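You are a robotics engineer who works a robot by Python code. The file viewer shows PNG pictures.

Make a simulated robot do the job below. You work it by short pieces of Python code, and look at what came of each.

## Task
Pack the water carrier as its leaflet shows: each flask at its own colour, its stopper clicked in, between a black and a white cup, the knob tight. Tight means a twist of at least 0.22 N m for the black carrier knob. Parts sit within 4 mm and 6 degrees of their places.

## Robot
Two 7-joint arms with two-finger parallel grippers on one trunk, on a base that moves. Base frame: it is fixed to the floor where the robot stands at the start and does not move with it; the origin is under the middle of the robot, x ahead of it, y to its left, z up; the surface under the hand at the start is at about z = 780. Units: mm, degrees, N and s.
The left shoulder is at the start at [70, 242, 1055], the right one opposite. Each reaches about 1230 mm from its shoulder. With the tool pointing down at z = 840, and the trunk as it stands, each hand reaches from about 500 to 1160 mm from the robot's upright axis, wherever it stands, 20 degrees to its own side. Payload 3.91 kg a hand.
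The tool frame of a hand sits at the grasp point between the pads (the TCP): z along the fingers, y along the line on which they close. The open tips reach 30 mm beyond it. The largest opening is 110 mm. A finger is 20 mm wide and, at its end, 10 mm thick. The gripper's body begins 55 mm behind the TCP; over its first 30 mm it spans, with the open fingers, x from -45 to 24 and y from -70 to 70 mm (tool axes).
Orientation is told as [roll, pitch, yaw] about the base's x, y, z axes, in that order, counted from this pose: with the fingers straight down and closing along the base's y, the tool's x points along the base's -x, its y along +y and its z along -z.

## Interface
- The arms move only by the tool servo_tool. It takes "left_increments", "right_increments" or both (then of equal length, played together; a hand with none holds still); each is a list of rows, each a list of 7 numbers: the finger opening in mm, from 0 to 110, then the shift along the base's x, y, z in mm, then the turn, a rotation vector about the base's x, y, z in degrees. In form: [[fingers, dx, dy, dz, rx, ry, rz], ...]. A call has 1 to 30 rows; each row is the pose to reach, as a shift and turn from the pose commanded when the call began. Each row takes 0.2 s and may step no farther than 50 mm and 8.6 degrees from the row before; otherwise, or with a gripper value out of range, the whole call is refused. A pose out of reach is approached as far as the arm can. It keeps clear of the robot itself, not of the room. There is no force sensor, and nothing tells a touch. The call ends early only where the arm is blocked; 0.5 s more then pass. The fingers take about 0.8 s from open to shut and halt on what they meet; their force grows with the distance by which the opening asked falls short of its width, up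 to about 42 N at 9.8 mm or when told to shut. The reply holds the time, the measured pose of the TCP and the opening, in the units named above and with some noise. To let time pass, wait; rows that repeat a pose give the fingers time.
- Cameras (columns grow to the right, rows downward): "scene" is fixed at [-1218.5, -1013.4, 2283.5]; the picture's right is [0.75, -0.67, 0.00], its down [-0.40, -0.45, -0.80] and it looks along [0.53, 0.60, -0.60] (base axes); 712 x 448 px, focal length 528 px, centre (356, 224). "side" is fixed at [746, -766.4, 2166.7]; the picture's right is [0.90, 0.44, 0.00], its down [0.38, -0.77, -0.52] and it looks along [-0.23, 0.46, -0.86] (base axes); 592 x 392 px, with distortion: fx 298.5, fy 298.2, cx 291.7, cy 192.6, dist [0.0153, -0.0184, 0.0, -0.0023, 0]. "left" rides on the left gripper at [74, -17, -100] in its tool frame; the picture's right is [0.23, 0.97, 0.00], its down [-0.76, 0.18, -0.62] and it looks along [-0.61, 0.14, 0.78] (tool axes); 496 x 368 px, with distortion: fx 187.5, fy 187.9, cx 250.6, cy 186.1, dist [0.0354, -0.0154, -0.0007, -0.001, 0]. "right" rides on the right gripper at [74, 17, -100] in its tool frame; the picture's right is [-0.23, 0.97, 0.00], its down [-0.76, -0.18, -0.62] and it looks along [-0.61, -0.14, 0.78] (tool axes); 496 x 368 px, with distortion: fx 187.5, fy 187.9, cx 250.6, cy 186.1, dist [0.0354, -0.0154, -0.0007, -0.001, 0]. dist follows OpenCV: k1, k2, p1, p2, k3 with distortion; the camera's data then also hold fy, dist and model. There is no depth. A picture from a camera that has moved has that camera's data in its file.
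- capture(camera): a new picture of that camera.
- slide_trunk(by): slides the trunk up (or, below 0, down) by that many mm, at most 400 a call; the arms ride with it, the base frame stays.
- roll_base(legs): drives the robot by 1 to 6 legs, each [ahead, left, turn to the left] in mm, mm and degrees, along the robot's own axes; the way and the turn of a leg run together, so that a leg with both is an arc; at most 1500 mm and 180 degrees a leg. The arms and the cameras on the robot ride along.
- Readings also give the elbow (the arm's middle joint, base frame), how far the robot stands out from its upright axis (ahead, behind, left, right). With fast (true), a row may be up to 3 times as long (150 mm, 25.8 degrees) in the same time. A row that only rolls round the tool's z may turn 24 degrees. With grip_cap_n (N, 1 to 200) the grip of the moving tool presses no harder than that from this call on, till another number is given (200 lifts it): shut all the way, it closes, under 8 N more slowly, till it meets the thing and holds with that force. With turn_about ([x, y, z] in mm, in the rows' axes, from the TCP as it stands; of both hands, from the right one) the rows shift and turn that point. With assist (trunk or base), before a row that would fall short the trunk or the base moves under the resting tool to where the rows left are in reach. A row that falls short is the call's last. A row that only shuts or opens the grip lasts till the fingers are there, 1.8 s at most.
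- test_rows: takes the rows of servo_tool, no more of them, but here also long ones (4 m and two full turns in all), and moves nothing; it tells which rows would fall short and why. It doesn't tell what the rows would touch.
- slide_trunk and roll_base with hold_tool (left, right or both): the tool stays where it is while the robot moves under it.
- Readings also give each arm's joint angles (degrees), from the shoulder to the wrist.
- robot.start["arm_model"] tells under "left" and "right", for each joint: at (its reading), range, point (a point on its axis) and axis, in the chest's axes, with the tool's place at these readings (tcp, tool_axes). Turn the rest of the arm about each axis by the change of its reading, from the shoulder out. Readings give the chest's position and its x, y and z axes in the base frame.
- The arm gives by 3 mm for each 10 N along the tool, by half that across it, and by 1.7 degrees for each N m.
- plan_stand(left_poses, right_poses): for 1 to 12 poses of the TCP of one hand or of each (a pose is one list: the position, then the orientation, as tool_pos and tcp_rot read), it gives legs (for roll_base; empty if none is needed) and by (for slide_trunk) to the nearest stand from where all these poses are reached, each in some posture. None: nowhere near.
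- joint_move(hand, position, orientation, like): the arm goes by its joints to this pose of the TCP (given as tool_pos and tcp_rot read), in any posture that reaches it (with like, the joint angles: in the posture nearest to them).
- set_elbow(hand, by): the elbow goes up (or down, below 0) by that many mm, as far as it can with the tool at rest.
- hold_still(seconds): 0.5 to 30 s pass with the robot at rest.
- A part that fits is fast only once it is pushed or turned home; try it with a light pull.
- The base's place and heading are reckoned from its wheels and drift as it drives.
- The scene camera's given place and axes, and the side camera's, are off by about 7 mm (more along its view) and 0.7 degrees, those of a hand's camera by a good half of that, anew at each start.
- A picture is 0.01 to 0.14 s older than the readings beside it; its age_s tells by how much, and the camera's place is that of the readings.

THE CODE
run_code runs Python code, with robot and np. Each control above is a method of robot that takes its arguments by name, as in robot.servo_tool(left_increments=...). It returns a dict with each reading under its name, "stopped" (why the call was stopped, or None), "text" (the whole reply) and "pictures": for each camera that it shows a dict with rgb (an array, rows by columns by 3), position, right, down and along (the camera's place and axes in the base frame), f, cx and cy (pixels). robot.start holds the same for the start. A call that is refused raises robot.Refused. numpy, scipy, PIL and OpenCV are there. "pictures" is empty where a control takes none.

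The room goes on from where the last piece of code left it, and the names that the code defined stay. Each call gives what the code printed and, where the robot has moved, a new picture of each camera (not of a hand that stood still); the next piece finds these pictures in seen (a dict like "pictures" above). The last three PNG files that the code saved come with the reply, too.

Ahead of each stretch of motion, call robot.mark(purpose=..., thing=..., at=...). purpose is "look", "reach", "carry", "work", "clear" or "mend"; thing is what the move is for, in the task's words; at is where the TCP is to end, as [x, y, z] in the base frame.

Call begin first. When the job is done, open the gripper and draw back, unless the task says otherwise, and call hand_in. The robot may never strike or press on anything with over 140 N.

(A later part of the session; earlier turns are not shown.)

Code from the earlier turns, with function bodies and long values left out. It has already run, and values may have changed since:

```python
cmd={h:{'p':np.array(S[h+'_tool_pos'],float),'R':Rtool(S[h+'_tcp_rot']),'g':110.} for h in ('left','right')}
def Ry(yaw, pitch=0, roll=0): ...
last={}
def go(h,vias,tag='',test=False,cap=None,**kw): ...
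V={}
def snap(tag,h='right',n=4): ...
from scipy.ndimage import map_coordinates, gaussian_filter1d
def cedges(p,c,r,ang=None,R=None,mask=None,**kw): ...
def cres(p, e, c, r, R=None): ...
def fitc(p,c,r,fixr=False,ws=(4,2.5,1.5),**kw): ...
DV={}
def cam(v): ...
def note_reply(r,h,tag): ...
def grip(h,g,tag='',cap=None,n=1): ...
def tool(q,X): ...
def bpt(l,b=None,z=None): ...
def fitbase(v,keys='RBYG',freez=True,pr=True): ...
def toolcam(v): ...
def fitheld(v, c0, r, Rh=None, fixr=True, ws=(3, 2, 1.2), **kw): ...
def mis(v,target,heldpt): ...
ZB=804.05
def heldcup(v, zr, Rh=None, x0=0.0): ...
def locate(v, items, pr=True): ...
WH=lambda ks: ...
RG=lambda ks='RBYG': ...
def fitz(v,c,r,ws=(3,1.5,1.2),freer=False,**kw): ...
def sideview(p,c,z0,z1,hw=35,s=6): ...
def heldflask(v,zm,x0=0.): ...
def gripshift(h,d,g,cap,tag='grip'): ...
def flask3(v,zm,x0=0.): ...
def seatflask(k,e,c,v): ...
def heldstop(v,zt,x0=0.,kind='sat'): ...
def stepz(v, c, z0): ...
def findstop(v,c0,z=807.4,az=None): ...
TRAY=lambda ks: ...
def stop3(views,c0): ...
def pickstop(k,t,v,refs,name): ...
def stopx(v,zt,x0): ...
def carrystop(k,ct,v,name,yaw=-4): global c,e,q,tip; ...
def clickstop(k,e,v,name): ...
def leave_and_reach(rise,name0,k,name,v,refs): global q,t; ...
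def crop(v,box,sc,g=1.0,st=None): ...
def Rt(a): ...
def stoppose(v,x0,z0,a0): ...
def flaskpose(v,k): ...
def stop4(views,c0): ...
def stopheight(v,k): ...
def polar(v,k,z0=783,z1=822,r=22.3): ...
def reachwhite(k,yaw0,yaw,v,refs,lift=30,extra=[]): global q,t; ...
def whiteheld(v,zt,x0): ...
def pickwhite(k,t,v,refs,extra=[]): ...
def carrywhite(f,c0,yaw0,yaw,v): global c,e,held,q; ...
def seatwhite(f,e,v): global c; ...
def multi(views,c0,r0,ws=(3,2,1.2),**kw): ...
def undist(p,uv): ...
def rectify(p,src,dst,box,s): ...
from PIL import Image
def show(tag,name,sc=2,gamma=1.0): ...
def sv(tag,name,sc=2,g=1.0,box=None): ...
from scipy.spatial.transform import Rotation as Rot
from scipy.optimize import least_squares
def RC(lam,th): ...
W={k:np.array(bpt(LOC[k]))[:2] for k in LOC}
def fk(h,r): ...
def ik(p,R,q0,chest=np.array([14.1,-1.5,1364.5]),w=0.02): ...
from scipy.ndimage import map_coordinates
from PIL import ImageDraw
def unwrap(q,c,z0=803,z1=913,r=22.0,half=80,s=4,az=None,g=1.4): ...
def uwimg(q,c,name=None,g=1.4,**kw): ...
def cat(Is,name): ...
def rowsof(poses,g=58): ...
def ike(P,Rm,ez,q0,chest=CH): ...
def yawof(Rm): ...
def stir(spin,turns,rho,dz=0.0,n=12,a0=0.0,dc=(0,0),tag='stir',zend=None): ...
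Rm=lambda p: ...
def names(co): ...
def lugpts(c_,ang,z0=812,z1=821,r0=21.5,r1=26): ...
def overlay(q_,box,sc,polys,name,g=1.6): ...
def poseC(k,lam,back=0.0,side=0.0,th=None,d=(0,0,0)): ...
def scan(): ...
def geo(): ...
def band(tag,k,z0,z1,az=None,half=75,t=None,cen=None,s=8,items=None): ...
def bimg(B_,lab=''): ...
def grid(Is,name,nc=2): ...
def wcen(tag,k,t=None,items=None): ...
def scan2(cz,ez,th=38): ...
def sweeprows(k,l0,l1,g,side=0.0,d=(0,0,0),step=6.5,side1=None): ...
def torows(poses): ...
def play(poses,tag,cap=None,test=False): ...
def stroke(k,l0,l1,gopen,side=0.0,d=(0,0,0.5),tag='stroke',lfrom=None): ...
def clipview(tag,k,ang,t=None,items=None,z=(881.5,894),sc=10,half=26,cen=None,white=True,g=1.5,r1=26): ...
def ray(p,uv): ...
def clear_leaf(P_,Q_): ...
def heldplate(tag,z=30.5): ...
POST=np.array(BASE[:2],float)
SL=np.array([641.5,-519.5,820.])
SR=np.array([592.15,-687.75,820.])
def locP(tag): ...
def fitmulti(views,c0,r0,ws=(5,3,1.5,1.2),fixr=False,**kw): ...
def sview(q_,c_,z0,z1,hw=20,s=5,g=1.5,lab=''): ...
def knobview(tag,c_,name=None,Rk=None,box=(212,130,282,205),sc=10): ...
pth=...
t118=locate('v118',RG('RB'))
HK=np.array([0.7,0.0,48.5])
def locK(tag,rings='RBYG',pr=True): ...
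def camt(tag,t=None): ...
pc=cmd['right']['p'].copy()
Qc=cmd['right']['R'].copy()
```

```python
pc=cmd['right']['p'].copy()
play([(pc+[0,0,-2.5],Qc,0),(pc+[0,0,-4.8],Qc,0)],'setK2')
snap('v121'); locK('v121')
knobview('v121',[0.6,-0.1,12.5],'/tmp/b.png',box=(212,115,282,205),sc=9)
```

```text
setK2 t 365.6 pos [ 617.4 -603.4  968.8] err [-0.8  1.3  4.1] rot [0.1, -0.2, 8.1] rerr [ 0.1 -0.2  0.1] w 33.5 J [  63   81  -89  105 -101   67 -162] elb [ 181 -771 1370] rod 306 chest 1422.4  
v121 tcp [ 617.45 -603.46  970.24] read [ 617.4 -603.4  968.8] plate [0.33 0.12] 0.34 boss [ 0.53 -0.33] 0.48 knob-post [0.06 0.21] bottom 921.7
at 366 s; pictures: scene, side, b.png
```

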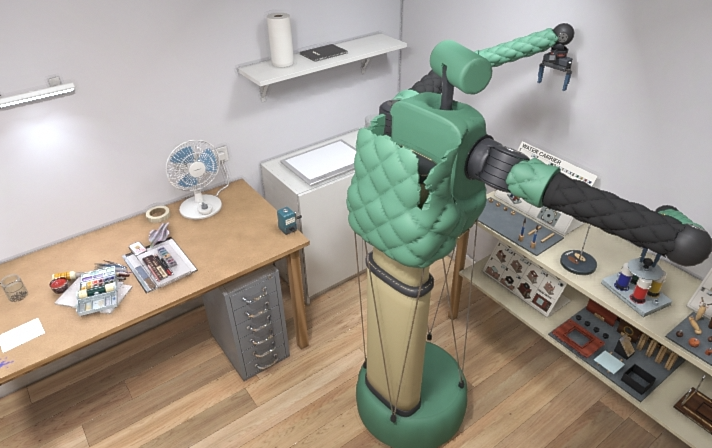

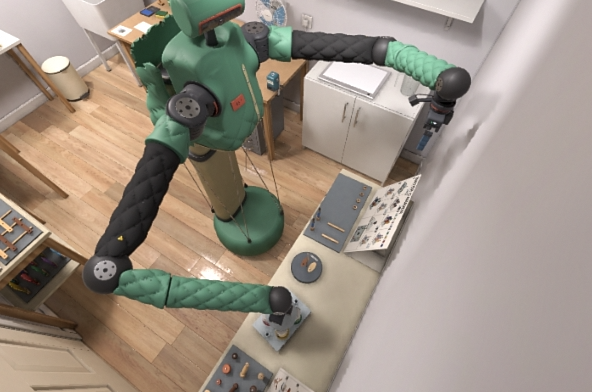

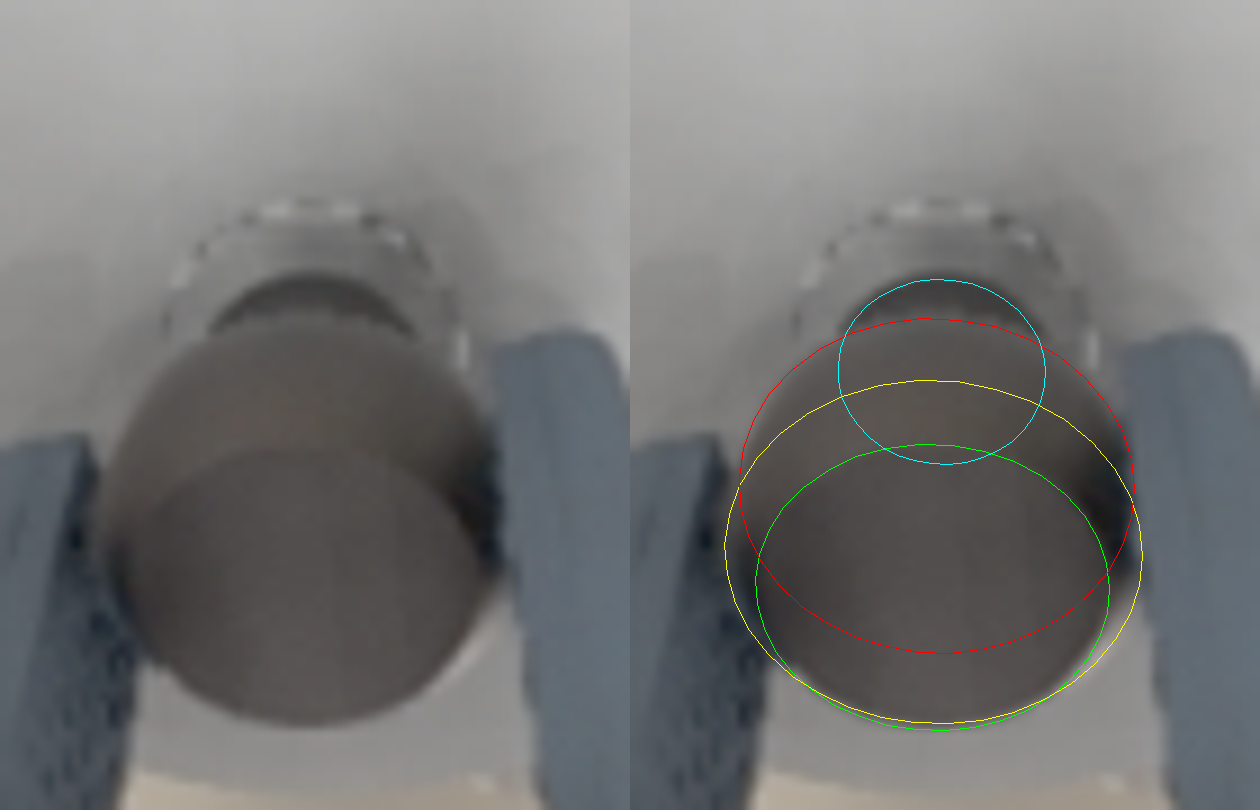

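```python
robot.mark(purpose='work',thing='black carrier knob',at=[617.5,-603.5,965])
def twist(ang,dz=0.0,step=20.0,g=None,cap=None,tag='twist',pre=[]):
    g=cmd['right']['g'] if g is None else g
    n=max(1,int(np.ceil(abs(ang)/step)))
    rows=[list(x) for x in pre]+[[g,0,0,dz*i/n,0,0,ang*i/n] for i in range(1,n+1)]
    r=robot.servo_tool(right_increments=rows,**({'grip_cap_n':cap} if cap else {}))
    cmd['right']['p']=cmd['right']['p']+[0,0,dz]; cmd['right']['R']=Rot.from_euler('z',ang,degrees=True).as_matrix()@cmd['right']['R']; cmd['right']['g']=g
    note_reply(r,'right',tag); return r
def baseyaw(tag):
    DV.pop(tag,None); q0_=V[tag]; x=np.zeros(4)
    items=[(np.r_[W[k],ZB],28.75,dict(kind='sat',pol=-1,thr=6,ang=np.arange(0,360,4.))) for k in 'RBYG']+[(SL,6.33,dict(pol=1)),(SR,6.33,dict(pol=1))]
    def cen(c_,x):
        a=np.radians(x[3]); M=np.array([[np.cos(a),-np.sin(a)],[np.sin(a),np.cos(a)]])
        return np.r_[POST+M@(c_[:2]-POST)+x[:2],c_[2]+x[2]]
    q_=cam(tag)
    for w_ in (5,3,1.5):
        E=[cedges(q_,cen(c_,x),r_,w=w_,**kw) for c_,r_,kw in items]
        f=lambda y:np.concatenate([cres(q_,e,cen(c_,y),r_) for (c_,r_,kw),e in zip(items,E) if len(e)>3]+[y[:3]*0.05])
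        s=least_squares(f,x,loss='soft_l1',f_scale=0.3); x=s.x
    print(tag,'base dx,dy,dz,dyaw',x.round(2),[len(e) for e in E]); return x
baseyaw('v121'); baseyaw('v113')
twist(-120,step=20)
snap('v122'); baseyaw('v122'); locK('v122')
knobview('v122',[0.6,-0.1,12.5],'/tmp/b.png',box=(212,115,282,205),sc=9)
```

```text
v121 base dx,dy,dz,dyaw [-0.07  0.01 -1.39 -0.06] [36, 31, 0, 0, 0, 45]
v113 base dx,dy,dz,dyaw [ 0.07  0.89  0.77 -0.2 ] [0, 27, 0, 0, 60, 3]
twist t 367.5 pos [ 616.1 -604.   969.5] err [-2.   0.7  4.8] rot [-0.3, -0.2, -112.0] rerr [-0.1  0.4 -0. ] w 33.4 J [  62   81  -87  105 -101   68  -42] elb [ 180 -771 1361] rod 307 chest 1418.6  
v122 base dx,dy,dz,dyaw [-1.2   0.94 -0.23 -0.57] [0, 22, 0, 0, 60, 19]
v122 tcp [ 616.94 -605.01  969.84] read [ 616.1 -604.   969.5] plate [ 0.49 -0.47] 0.32 boss [-0.06 -0.5 ] 0.47 knob-post [ 0.06 -0.76] bottom 921.3
at 367 s; pictures: scene, right, side, b.png
```

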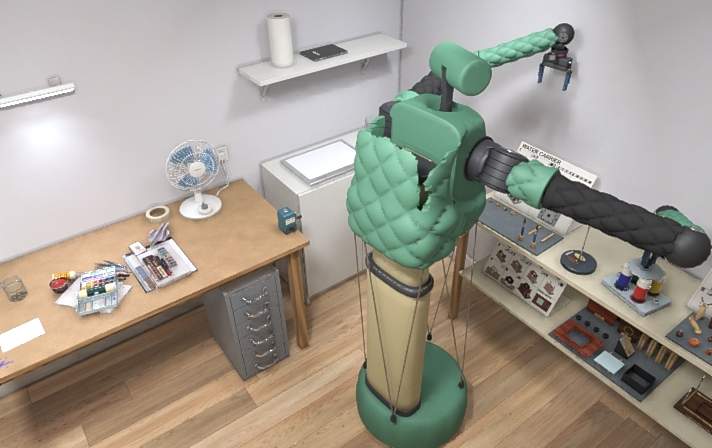

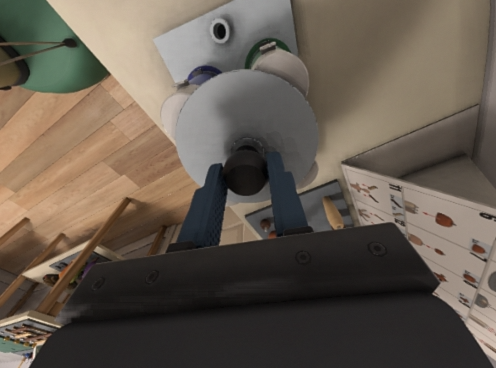

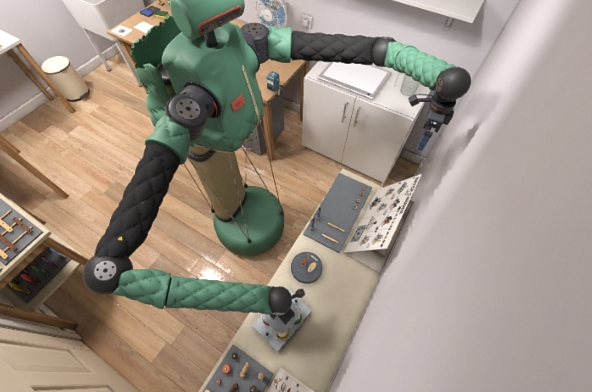

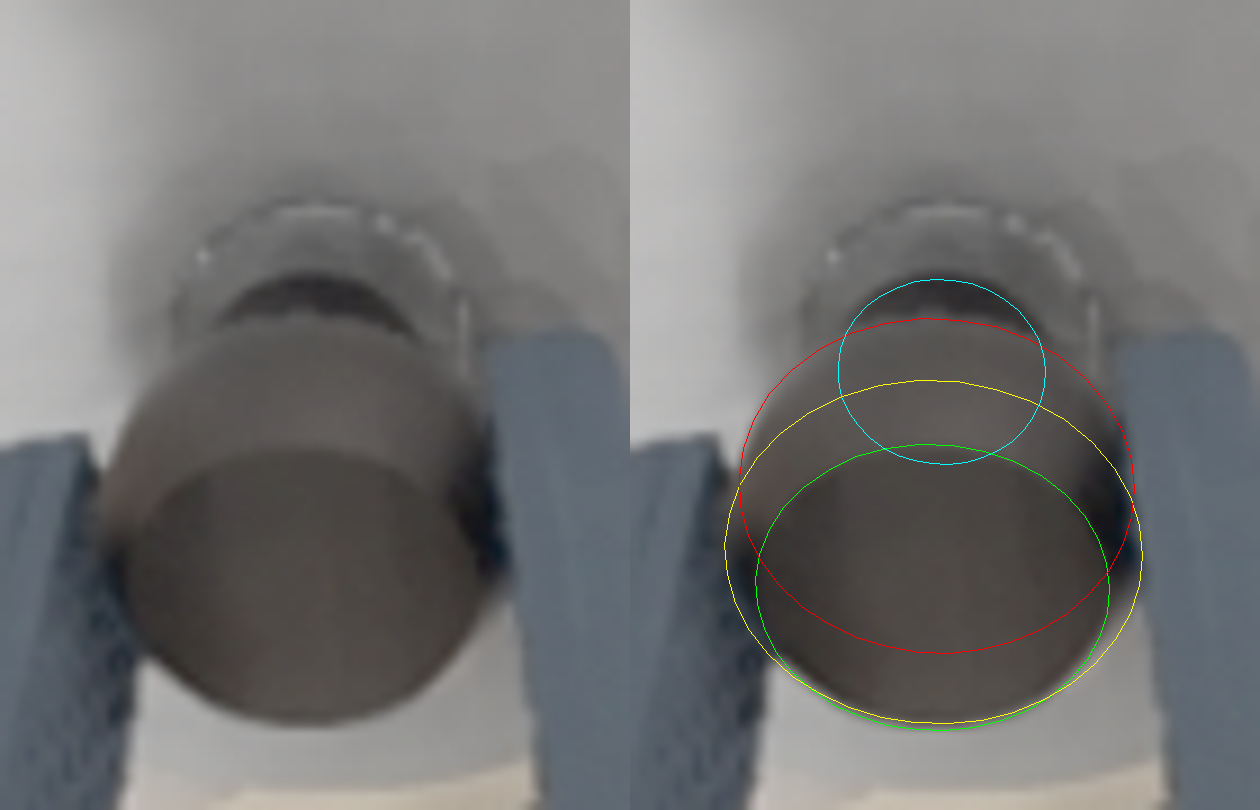

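```python
def platez(tag):
    qt=toolcam(tag); x=np.array([0.5,0,55.]); 
    for w_ in (5,3,1.5,1.5):
        e=cedges(qt,x,62.05,w=w_,ang=np.arange(0,360,3.))
        s=least_squares(lambda y:cres(qt,e,y,62.05),x,loss='soft_l1',f_scale=0.2); x=s.x
    print(tag,'plate in tool',x.round(2),len(e),round(float(np.median(np.abs(s.fun))),2)); return x
for tg in ('v119','v120','v121','v122'): platez(tg)
twist(-100,step=20)
snap('v123'); baseyaw('v123'); locK('v123'); platez('v123')
knobview('v123',[0.6,-0.1,12.5],'/tmp/b.png',box=(212,115,282,205),sc=9)
```

```text
v119 plate in tool [ 0.32  0.33 63.3 ] 82 0.37
v120 plate in tool [ 0.46 -0.24 56.25] 78 0.32
v121 plate in tool [ 0.53 -0.23 56.06] 77 0.3
v122 plate in tool [ 1.16  0.44 55.53] 86 0.19
twist t 369.0 pos [ 618.2 -603.2  969.1] err [0.1 1.5 4.4] rot [0.1, -0.3, 148.0] rerr [0.1 0.3 0. ] w 33.4 J [  61   80  -86  104 -101   68   58] elb [ 182 -770 1362] rod 306 chest 1420.1  
v123 base dx,dy,dz,dyaw [ 1.56 -0.02  0.49 -0.01] [0, 0, 41, 0, 0, 60]
v123 tcp [ 616.68 -603.21  966.78] read [ 618.2 -603.2  969.1] plate [ 0.89 -0.2 ] 0.34 boss [0.63 0.04] 0.37 knob-post [0.16 0.14] bottom 918.3
v123 plate in tool [ 1.31 -0.27 54.95] 91 0.14
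at 369 s; pictures: scene, right, side, b.png
```

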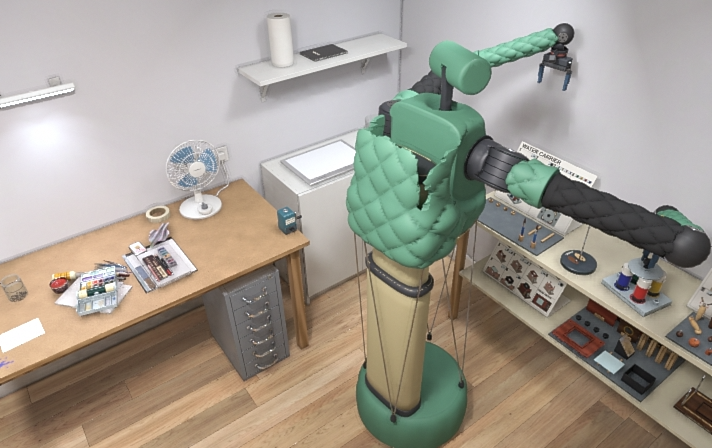

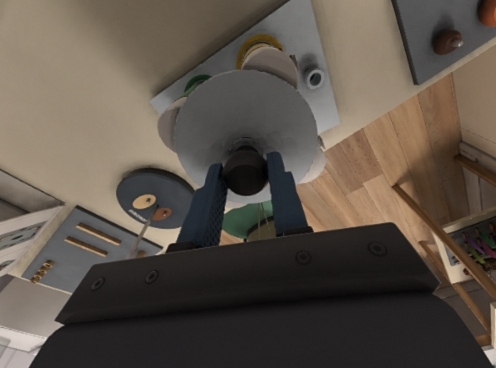

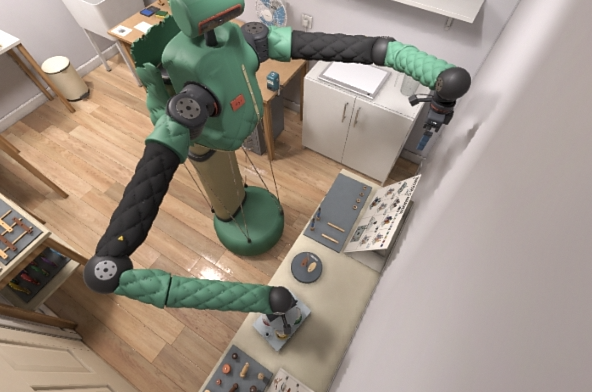

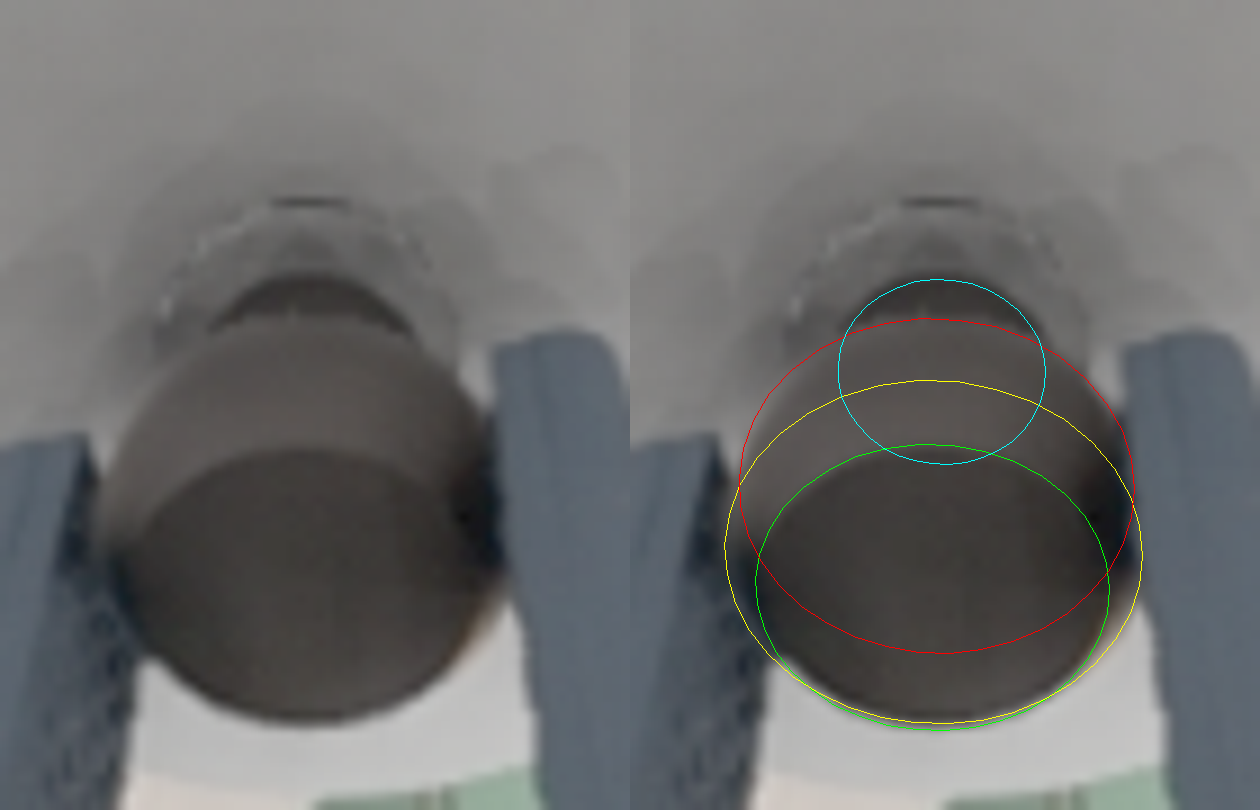

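```python
twist(-100,step=20)
snap('v124'); b_=baseyaw('v124'); platez('v124')
assert abs(b_[3])<3
def rewind(ang=320,up=4.0,tag='rewind'):
    h=ang/2; n=int(np.ceil(h/23.5))
    rows=[[0,0,0,up,0,0,0],[46,0,0,up,0,0,0]]+[[46,0,0,up,0,0,ang*i/(2*n)] for i in range(1,2*n+1)]
    r=robot.servo_tool(right_increments=rows)
    cmd['right']['p']=cmd['right']['p']+[0,0,up]; cmd['right']['R']=Rot.from_euler('z',ang,degrees=True).as_matrix()@cmd['right']['R']; cmd['right']['g']=46
    note_reply(r,'right',tag)
rewind()
snap('v125'); platez('v125'); locK('v125')
knobview('v125',[0.6,-0.1,12.5],'/tmp/b.png',box=(212,115,282,205),sc=9)
```

```text
twist t 370.3 pos [ 618.6 -603.4  967.8] err [0.5 1.3 3.1] rot [0.3, -0.1, 48.2] rerr [0.3 0.2 0.2] w 33.4 J [  57   80  -82  104 -102   68  158] elb [ 181 -768 1357] rod 306 chest 1421.9  
v124 base dx,dy,dz,dyaw [ 1.42 -0.53  0.57 -0.6 ] [31, 0, 19, 0, 6, 60]
v124 plate in tool [ 0.42 -0.58 55.02] 70 0.27
rewind t 374.2 pos [ 618.6 -602.7  969.3] err [0.5 2.  0.6] rot [0.3, 0.0, 8.2] rerr [0.3 0.  0.2] w 46.6 J [  64   81  -90  105 -101   67 -162] elb [ 183 -772 1367] rod 307 chest 1418.3  
v125 plate in tool [ 0.38 -0.28 55.38] 74 0.3
v125 tcp [ 617.88 -603.66  969.39] read [ 618.6 -602.7  969.3] plate [ 0.65 -0.08] 0.34 boss [ 1.77 -0.51] 0.41 knob-post [0.3  0.15] bottom 920.9
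at 374 s; pictures: scene, right, side, b.png
```

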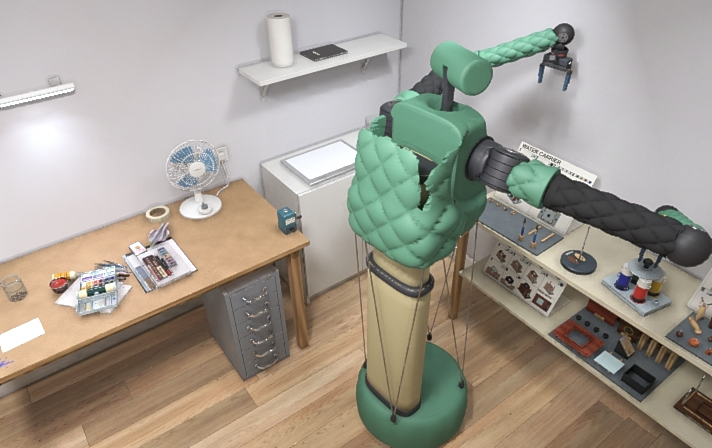

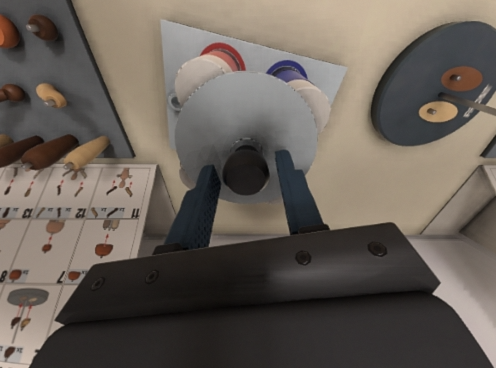

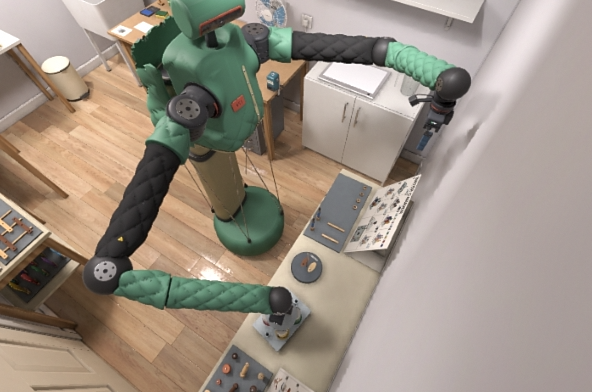

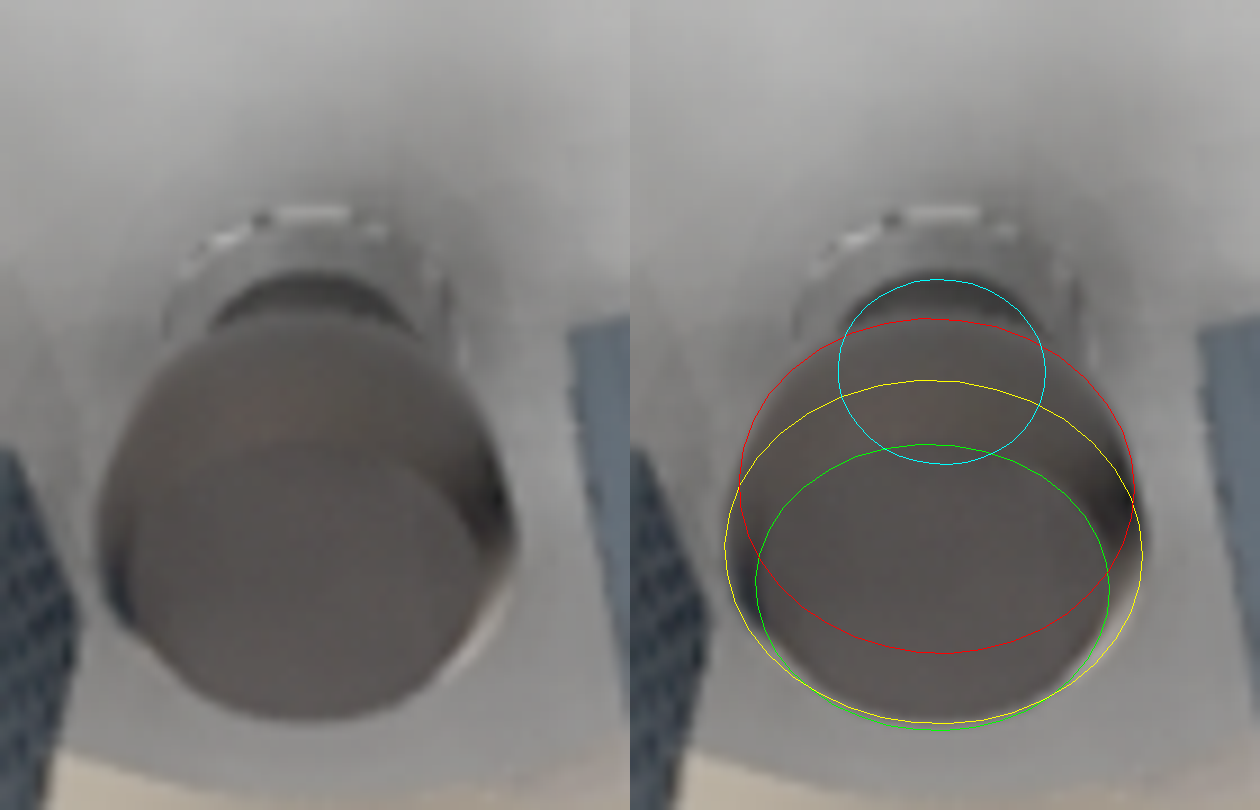

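```python
grip('right',0,'regrip',cap=22)
twist(-160,dz=-3.6,step=23)
snap('v126'); b_=baseyaw('v126'); platez('v126')
assert abs(b_[3])<3
twist(-160,dz=-0.6,step=23)
snap('v127'); b_=baseyaw('v127'); platez('v127')
knobview('v127',[0.6,-0.1,12.5],'/tmp/b.png',box=(212,115,282,205),sc=9)
```

```text
regrip t 375.3 pos [ 619.  -603.6  969.2] err [0.9 1.1 0.5] rot [0.2, -0.1, 8.2] rerr [ 0.2 -0.1  0.2] w 32.8 J [  64   81  -90  105 -101   67 -162] elb [ 183 -772 1367] rod 306 chest 1418.3  
twist t 377.1 pos [ 616.5 -604.1  968.4] err [-1.6  0.6  3.3] rot [-0.1, -0.3, -151.8] rerr [-0.1  0.3  0.2] w 32.5 J [  61   81  -86  105 -102   68   -2] elb [ 183 -769 1361] rod 307 chest 1418.5  
v126 base dx,dy,dz,dyaw [ 0.53  0.9  -0.65 -0.32] [0, 0, 26, 0, 60, 0]
v126 plate in tool [ 2.180e+00 -1.000e-02  5.476e+01] 94 0.25
twist t 378.9 pos [ 618.9 -601.5  967.4] err [0.8 3.2 2.9] rot [0.4, 0.2, 48.3] rerr [0.1 0.4 0.3] w 32.5 J [  60   80  -85  104 -101   68  158] elb [ 180 -771 1360] rod 307 chest 1419.0  
v127 base dx,dy,dz,dyaw [ 1.21  0.68  0.5  -0.53] [31, 0, 18, 0, 0, 60]
v127 plate in tool [ 0.86 -0.72 53.92] 71 0.25
at 379 s; pictures: scene, right, side, b.png
```

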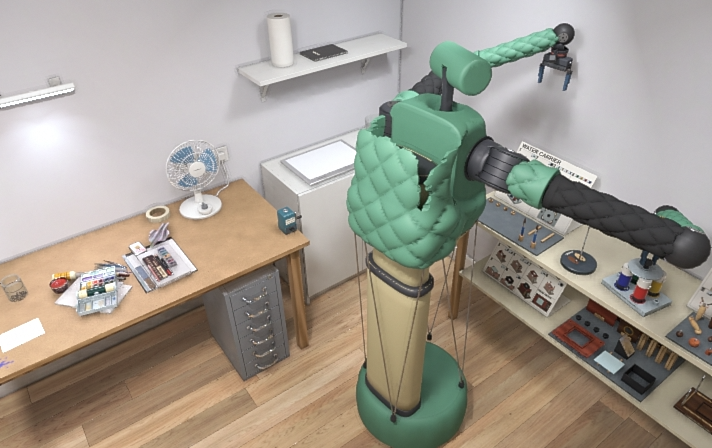

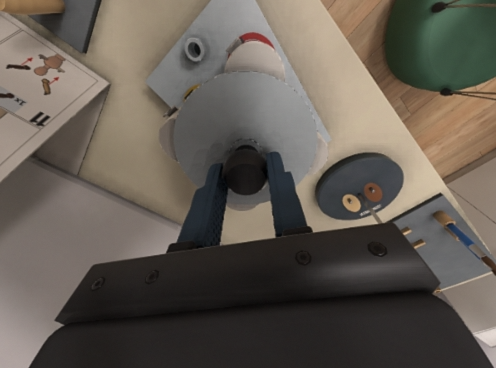

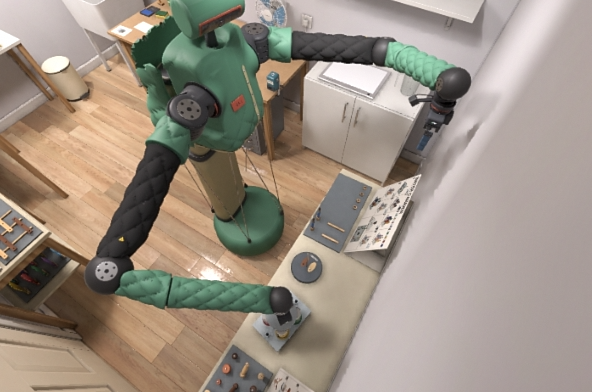

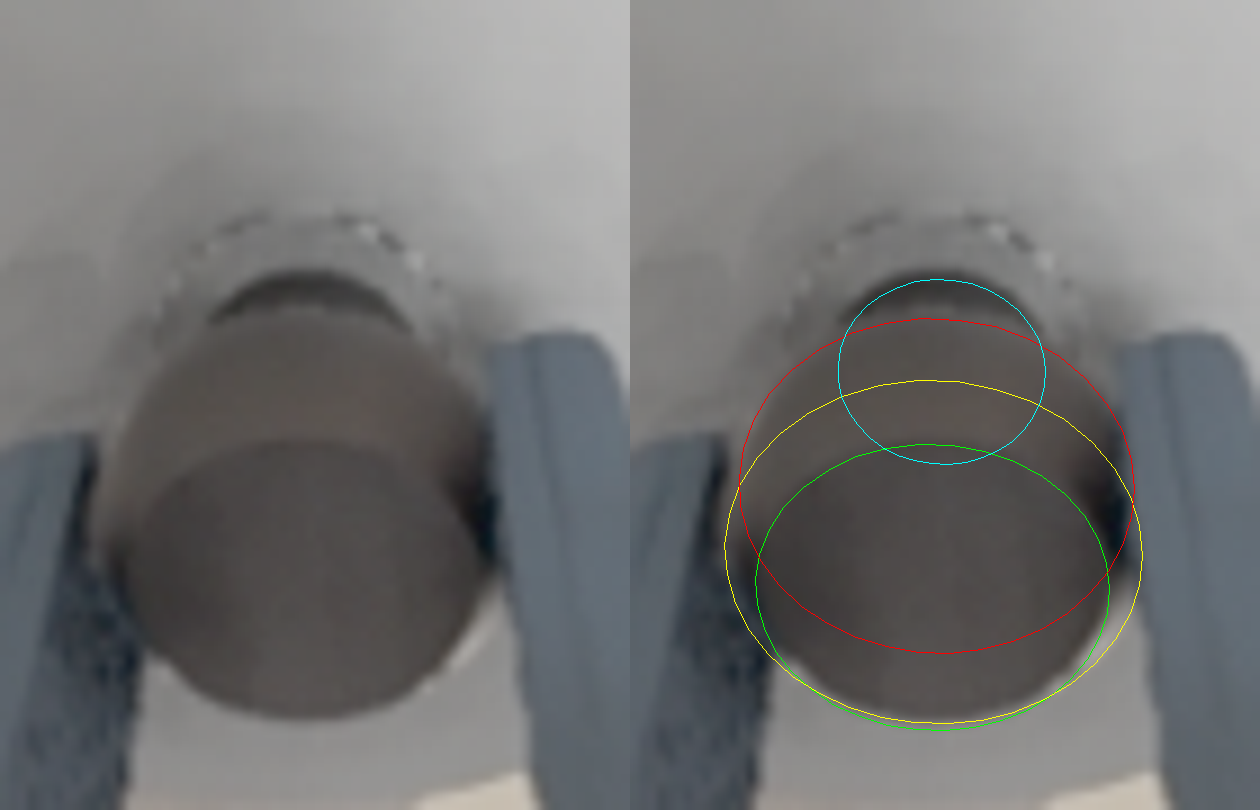

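```python
def yawerr():
    return np.degrees(Rot.from_matrix(last['right'][1]@cmd['right']['R'].T).as_rotvec())[2]
rewind(up=3.4)
snap('v128'); platez('v128')
knobview('v128',[0.6,-0.1,12.5],'/tmp/a.png',box=(212,115,282,205),sc=9)
grip('right',0,'regrip',cap=18)
for i_,(a_,dz_) in enumerate([(-115,-3.4),(-110,-0.4),(-95,-0.4)]):
    twist(a_,dz=dz_,step=23)
    tg='v129'+'abc'[i_]; snap(tg); b_=baseyaw(tg); platez(tg)
    if abs(b_[3])>2 or yawerr()>0.6: print('resistance'); break
knobview(tg,[0.6,-0.1,12.5],'/tmp/b.png',box=(212,115,282,205),sc=9)
```

```text
rewind t 382.8 pos [ 617.8 -603.6  968.2] err [-0.4  1.1  0.3] rot [0.4, 0.1, 8.0] rerr [ 0.4  0.2 -0. ] w 45.8 J [  66   81  -91  105 -101   67 -162] elb [ 182 -770 1369] rod 308 chest 1418.5  
v128 plate in tool [-0.12 -0.14 54.26] 81 0.22
regrip t 383.9 pos [ 617.7 -603.5  968.5] err [-0.4  1.2  0.6] rot [0.2, 0.0, 8.2] rerr [0.2 0.  0.2] w 33.1 J [  66   81  -91  105 -101   67 -162] elb [ 182 -770 1369] rod 305 chest 1417.4  
twist t 385.4 pos [ 615.8 -604.8  967.6] err [-2.4 -0.1  3.1] rot [-0.1, 0.1, -106.9] rerr [0.1 0.1 0.1] w 33.1 J [  62   81  -87  105 -101   67  -47] elb [ 181 -770 1361] rod 306 chest 1418.8  
v129a base dx,dy,dz,dyaw [ 1.36 -0.73  0.81  1.18] [0, 16, 0, 0, 60, 21]
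v129a plate in tool [ 0.58  0.32 54.13] 91 0.19
twist t 386.8 pos [ 616.2 -603.2  967.6] err [-1.9  1.5  3.5] rot [0.0, -0.2, 143.3] rerr [0.1 0.2 0.3] w 33.1 J [  61   80  -86  104 -102   67   63] elb [ 178 -772 1359] rod 305 chest 1420.7  
v129b base dx,dy,dz,dyaw [-0.55 -0.14  0.49  0.06] [0, 0, 42, 0, 0, 60]
v129b plate in tool [ 1.05 -0.23 53.67] 87 0.18
twist t 388.1 pos [ 619.  -603.2  967.9] err [0.9 1.5 4.2] rot [0.3, 0.0, 48.2] rerr [0.2 0.2 0.2] w 33.1 J [  58   80  -82  104 -102   68  158] elb [ 181 -772 1361] rod 306 chest 1422.7  
v129c base dx,dy,dz,dyaw [ 2.02 -0.33  2.25 -0.57] [30, 0, 19, 0, 8, 60]
v129c plate in tool [-0.08 -0.73 53.52] 75 0.26
at 388 s; pictures: scene, side, a.png, b.png
```

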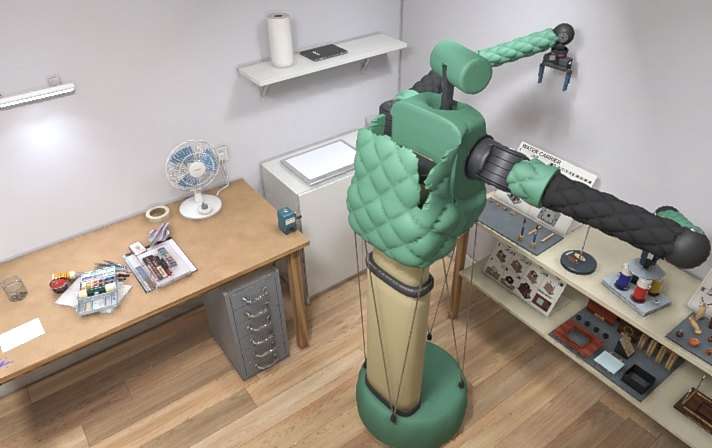

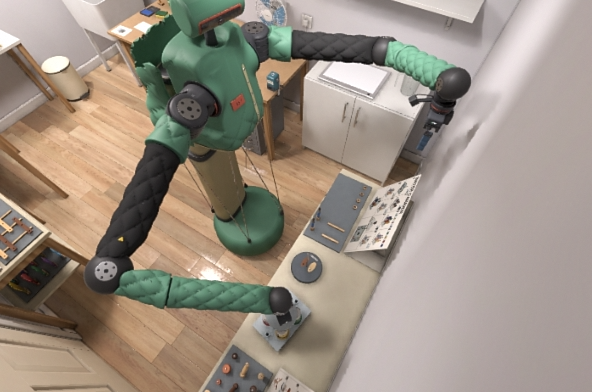

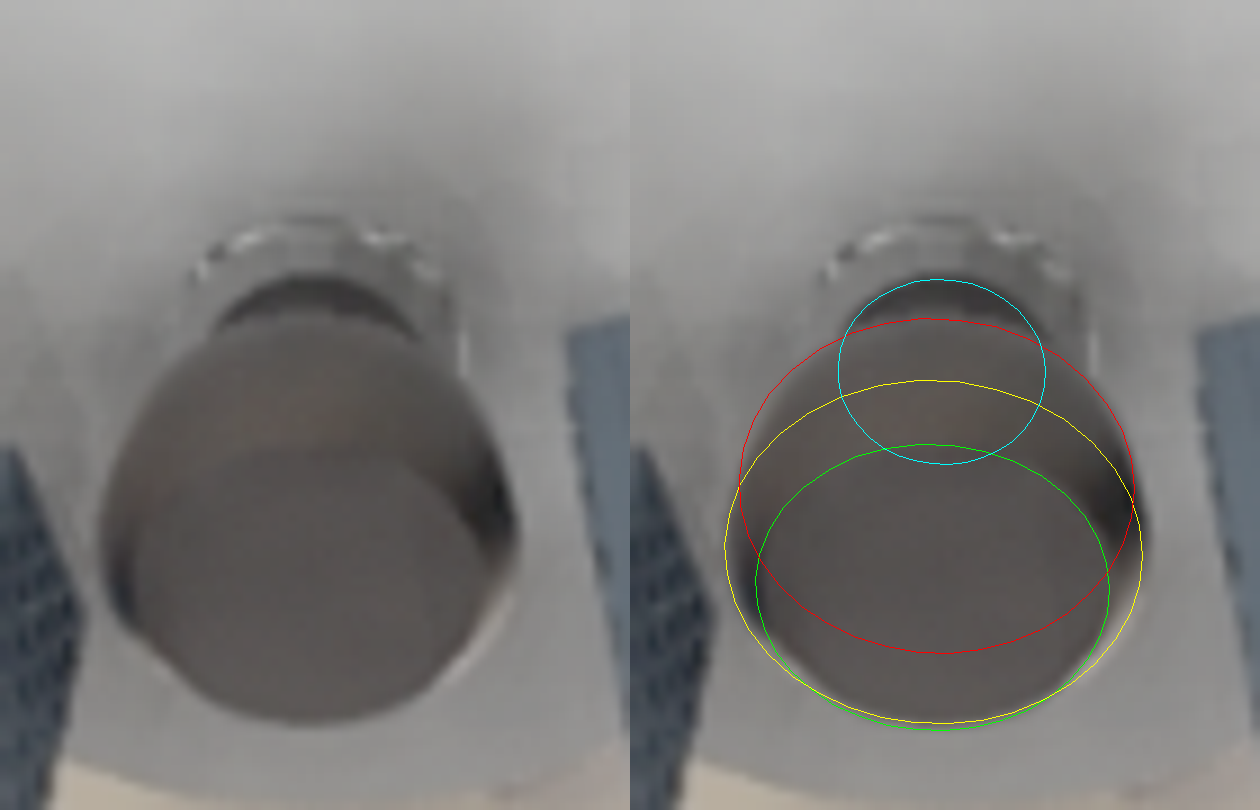

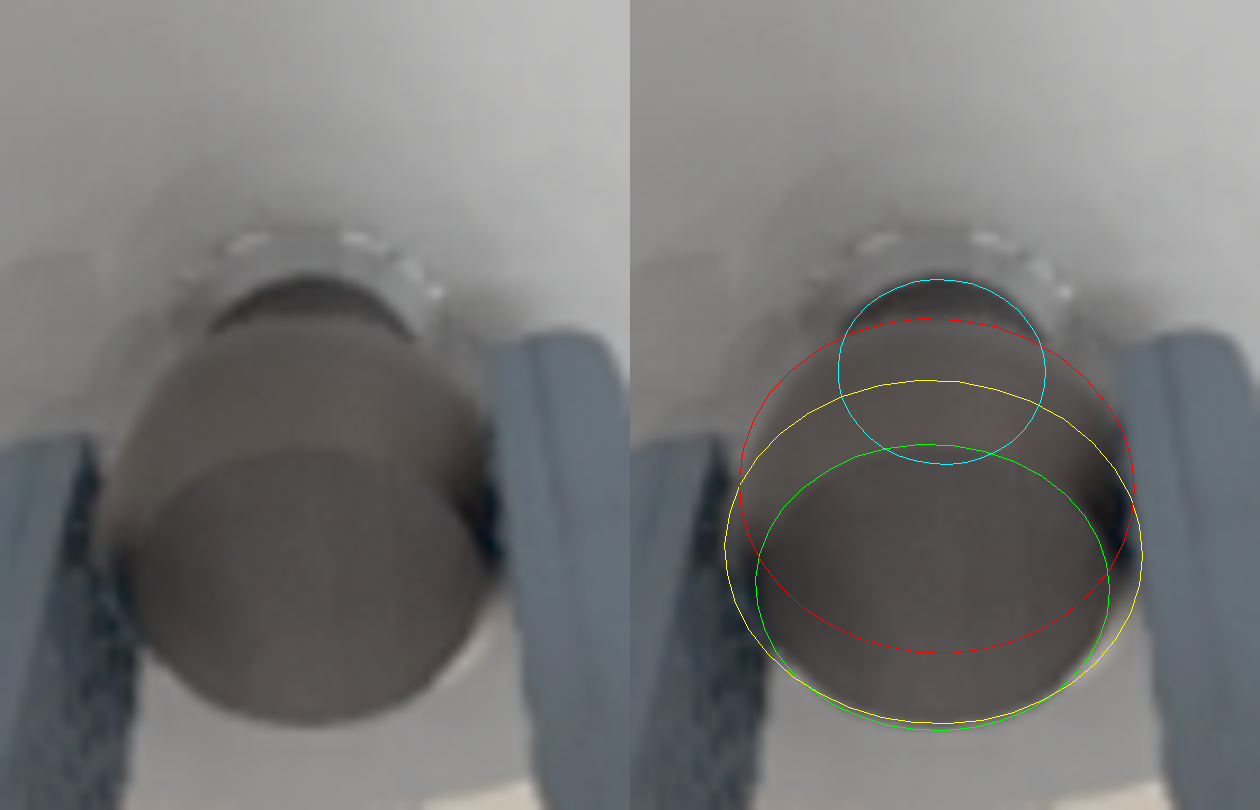

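```python
rewind(ang=280,up=3.8)
grip('right',0,'regrip',cap=18)
for i_,(a_,dz_) in enumerate([(-60,-3.4),(-45,-0.2),(-45,-0.2),(-45,-0.1),(-45,-0.1),(-40,0)]):
    twist(a_,dz=dz_,step=16)
    tg='v130'+'abcdef'[i_]; snap(tg); b_=baseyaw(tg); platez(tg)
    if abs(b_[3])>2 or yawerr()>0.6: print('resistance',yawerr()); break
knobview(tg,[0.6,-0.1,12.5],'/tmp/b.png',box=(212,115,282,205),sc=9)
```

```text
rewind t 391.6 pos [ 619.5 -603.2  968.2] err [1.4 1.5 0.7] rot [0.0, 0.3, -31.8] rerr [0.2 0.3 0.2] w 46.0 J [  63   81  -88  105 -101   67 -122] elb [ 183 -767 1363] rod 304 chest 1418.7  
regrip t 392.7 pos [ 619.1 -603.8  968.2] err [1.  0.9 0.7] rot [0.0, 0.2, -32.2] rerr [ 0.1  0.2 -0.2] w 32.8 J [  63   81  -88  105 -101   67 -122] elb [ 178 -771 1364] rod 305 chest 1418.7  
twist t 393.9 pos [ 617.5 -604.9  966.4] err [-0.6 -0.2  2.3] rot [-0.1, 0.2, -91.7] rerr [0.2 0.1 0.3] w 32.8 J [  61   80  -86  104 -101   67  -62] elb [ 178 -771 1364] rod 306 chest 1420.6  
v130a base dx,dy,dz,dyaw [ 0.56  0.09 -1.15 -0.21] [0, 22, 0, 0, 60, 0]
v130a plate in tool [ 0.94  0.36 53.22] 80 0.2
twist t 395.0 pos [ 617.8 -604.   966.7] err [-0.4  0.7  2.8] rot [-0.1, -0.2, -137.2] rerr [-0.1  0.2 -0.2] w 32.8 J [  64   81  -89  105 -101   67  -16] elb [ 181 -768 1362] rod 304 chest 1416.5  
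v130b base dx,dy,dz,dyaw [ 2.15  0.56 -0.99  0.09] [0, 0, 9, 0, 60, 0]
v130b plate in tool [ 1.4   0.25 53.07] 98 0.22
twist t 396.0 pos [ 617.  -602.9  966. ] err [-1.1  1.8  2.3] rot [0.0, -0.3, 178.2] rerr [0.  0.3 0.2] w 32.6 J [  61   81  -86  105 -102   68   28] elb [ 179 -769 1360] rod 306 chest 1416.8  
v130c base dx,dy,dz,dyaw [ 0.2   0.7  -1.96  0.61] [0, 0, 35, 0, 18, 27]
v130c plate in tool [ 1.47 -0.15 52.96] 97 0.18
twist t 397.3 pos [ 617.5 -602.4  965.6] err [-0.6  2.3  2. ] rot [0.4, -0.2, 133.1] rerr [-0.1  0.4  0.1] w 32.6 J [  60   80  -85  104 -102   68   73] elb [ 178 -770 1358] rod 304 chest 1420.4  
v130d base dx,dy,dz,dyaw [0.66 0.53 0.45 0.2 ] [10, 0, 33, 0, 0, 60]
v130d plate in tool [ 0.94 -0.61 52.35] 83 0.17
twist t 398.3 pos [ 618.5 -603.3  966.5] err [0.4 1.4 3. ] rot [0.4, 0.0, 88.0] rerr [0.  0.4 0. ] w 32.6 J [  58   80  -82  104 -102   68  118] elb [ 179 -769 1358] rod 303 chest 1420.4  
v130e base dx,dy,dz,dyaw [ 1.26 -0.35  0.33 -0.11] [29, 0, 29, 0, 0, 60]
v130e plate in tool [ 0.34 -0.72 52.21] 92 0.3
twist t 399.2 pos [ 618.9 -603.4  966.3] err [0.8 1.3 2.8] rot [0.3, 0.4, 47.9] rerr [-0.1  0.5 -0.1] w 32.5 J [  59   80  -83  104 -102   68  158] elb [ 184 -768 1357] rod 303 chest 1416.8  
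v130f base dx,dy,dz,dyaw [ 1.62 -0.77  2.   -0.59] [31, 0, 18, 0, 2, 60]
v130f plate in tool [-0.35 -0.76 52.08] 77 0.33
at 399 s; pictures: scene, side, b.png
```

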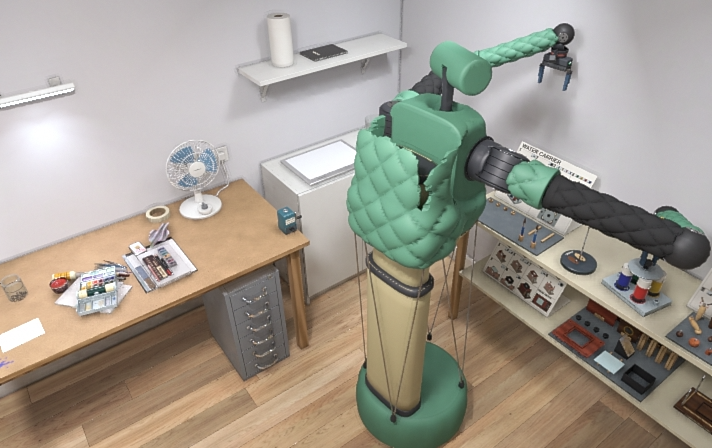

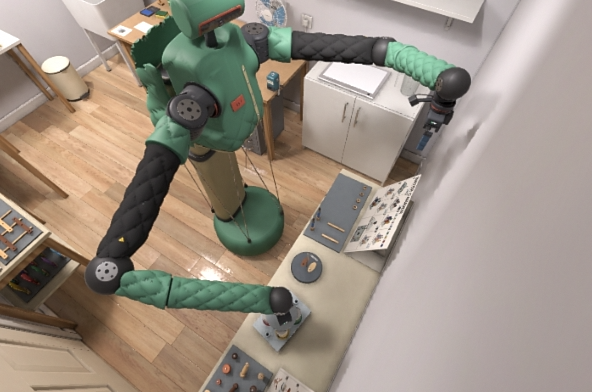

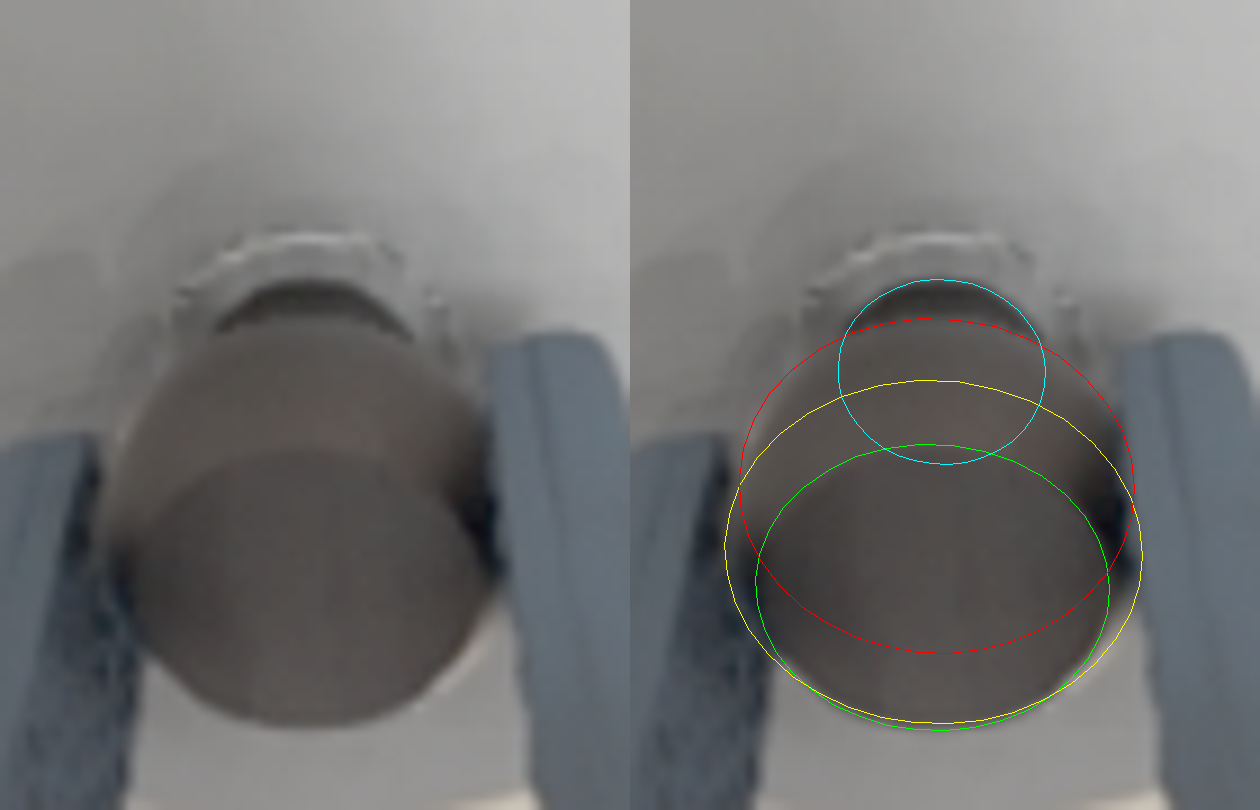

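```python
Is=[]
for tg in ['v129c','v130a','v130b','v130c','v130d','v130e','v130f','v124','v127']:
    a=V[tg]['rgb'][135:200,220:274].astype(float); lo,hi=np.percentile(a,[0.5,99])
    I=Image.fromarray(np.clip(255*((a-lo).clip(0)/(hi-lo))**0.6,0,255).astype(np.uint8)).resize((54*9,65*9),Image.LANCZOS)
    ImageDraw.Draw(I).text((3,3),tg,fill=(255,0,0)); Is.append(I)
grid(Is[:6],'/tmp/a.png',3); grid(Is[6:],'/tmp/b.png',3)
def prof(tag):
    a=V[tag]['rgb'].astype(float).mean(2)
    ys=np.arange(134,200,0.1); P_=np.mean([map_coordinates(a,[ys,np.full_like(ys,x)],order=3) for x in np.arange(244,249.1,0.5)],0)
    g_=np.gradient(gaussian_filter1d(P_,4),0.1)
    def pk(y0,y1,s):
        m=(ys>=y0)&(ys<=y1); return ys[m][np.argmax(s*g_[m])]
    return [round(float(x),2) for x in (pk(143,148,-1),pk(147.5,152,1),pk(192,199,1))]
for tg in ['v119','v121','v122','v123','v124','v125','v126','v127','v128','v129a','v129b','v129c']+['v130'+c for c in 'abcdef']:
    print(tg,prof(tg),V[tg]['tcp'][2])
```

```text
v119 [144.8, 149.1, 195.4] 977.2
v121 [144.8, 149.1, 195.5] 968.8
v122 [144.8, 149.4, 195.4] 969.5
v123 [144.8, 149.6, 195.4] 969.1
v124 [145.0, 149.6, 195.5] 967.8
v125 [144.7, 149.0, 194.8] 969.3
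v126 [143.8, 148.4, 194.2] 968.4
v127 [144.5, 148.4, 194.6] 967.4
v128 [144.8, 149.2, 195.3] 968.2
v129a [144.9, 149.2, 195.1] 967.6
v129b [144.7, 149.2, 195.2] 967.6
v129c [145.0, 149.6, 195.4] 967.9
v130a [144.5, 149.1, 194.5] 966.4
v130b [144.5, 149.1, 194.6] 966.7
v130c [144.6, 149.1, 194.8] 966.0
v130d [144.9, 149.7, 195.4] 965.6
v130e [145.3, 149.7, 195.5] 966.5
v130f [145.6, 149.6, 195.5] 966.3
at 399 s; pictures: a.png, b.png
```

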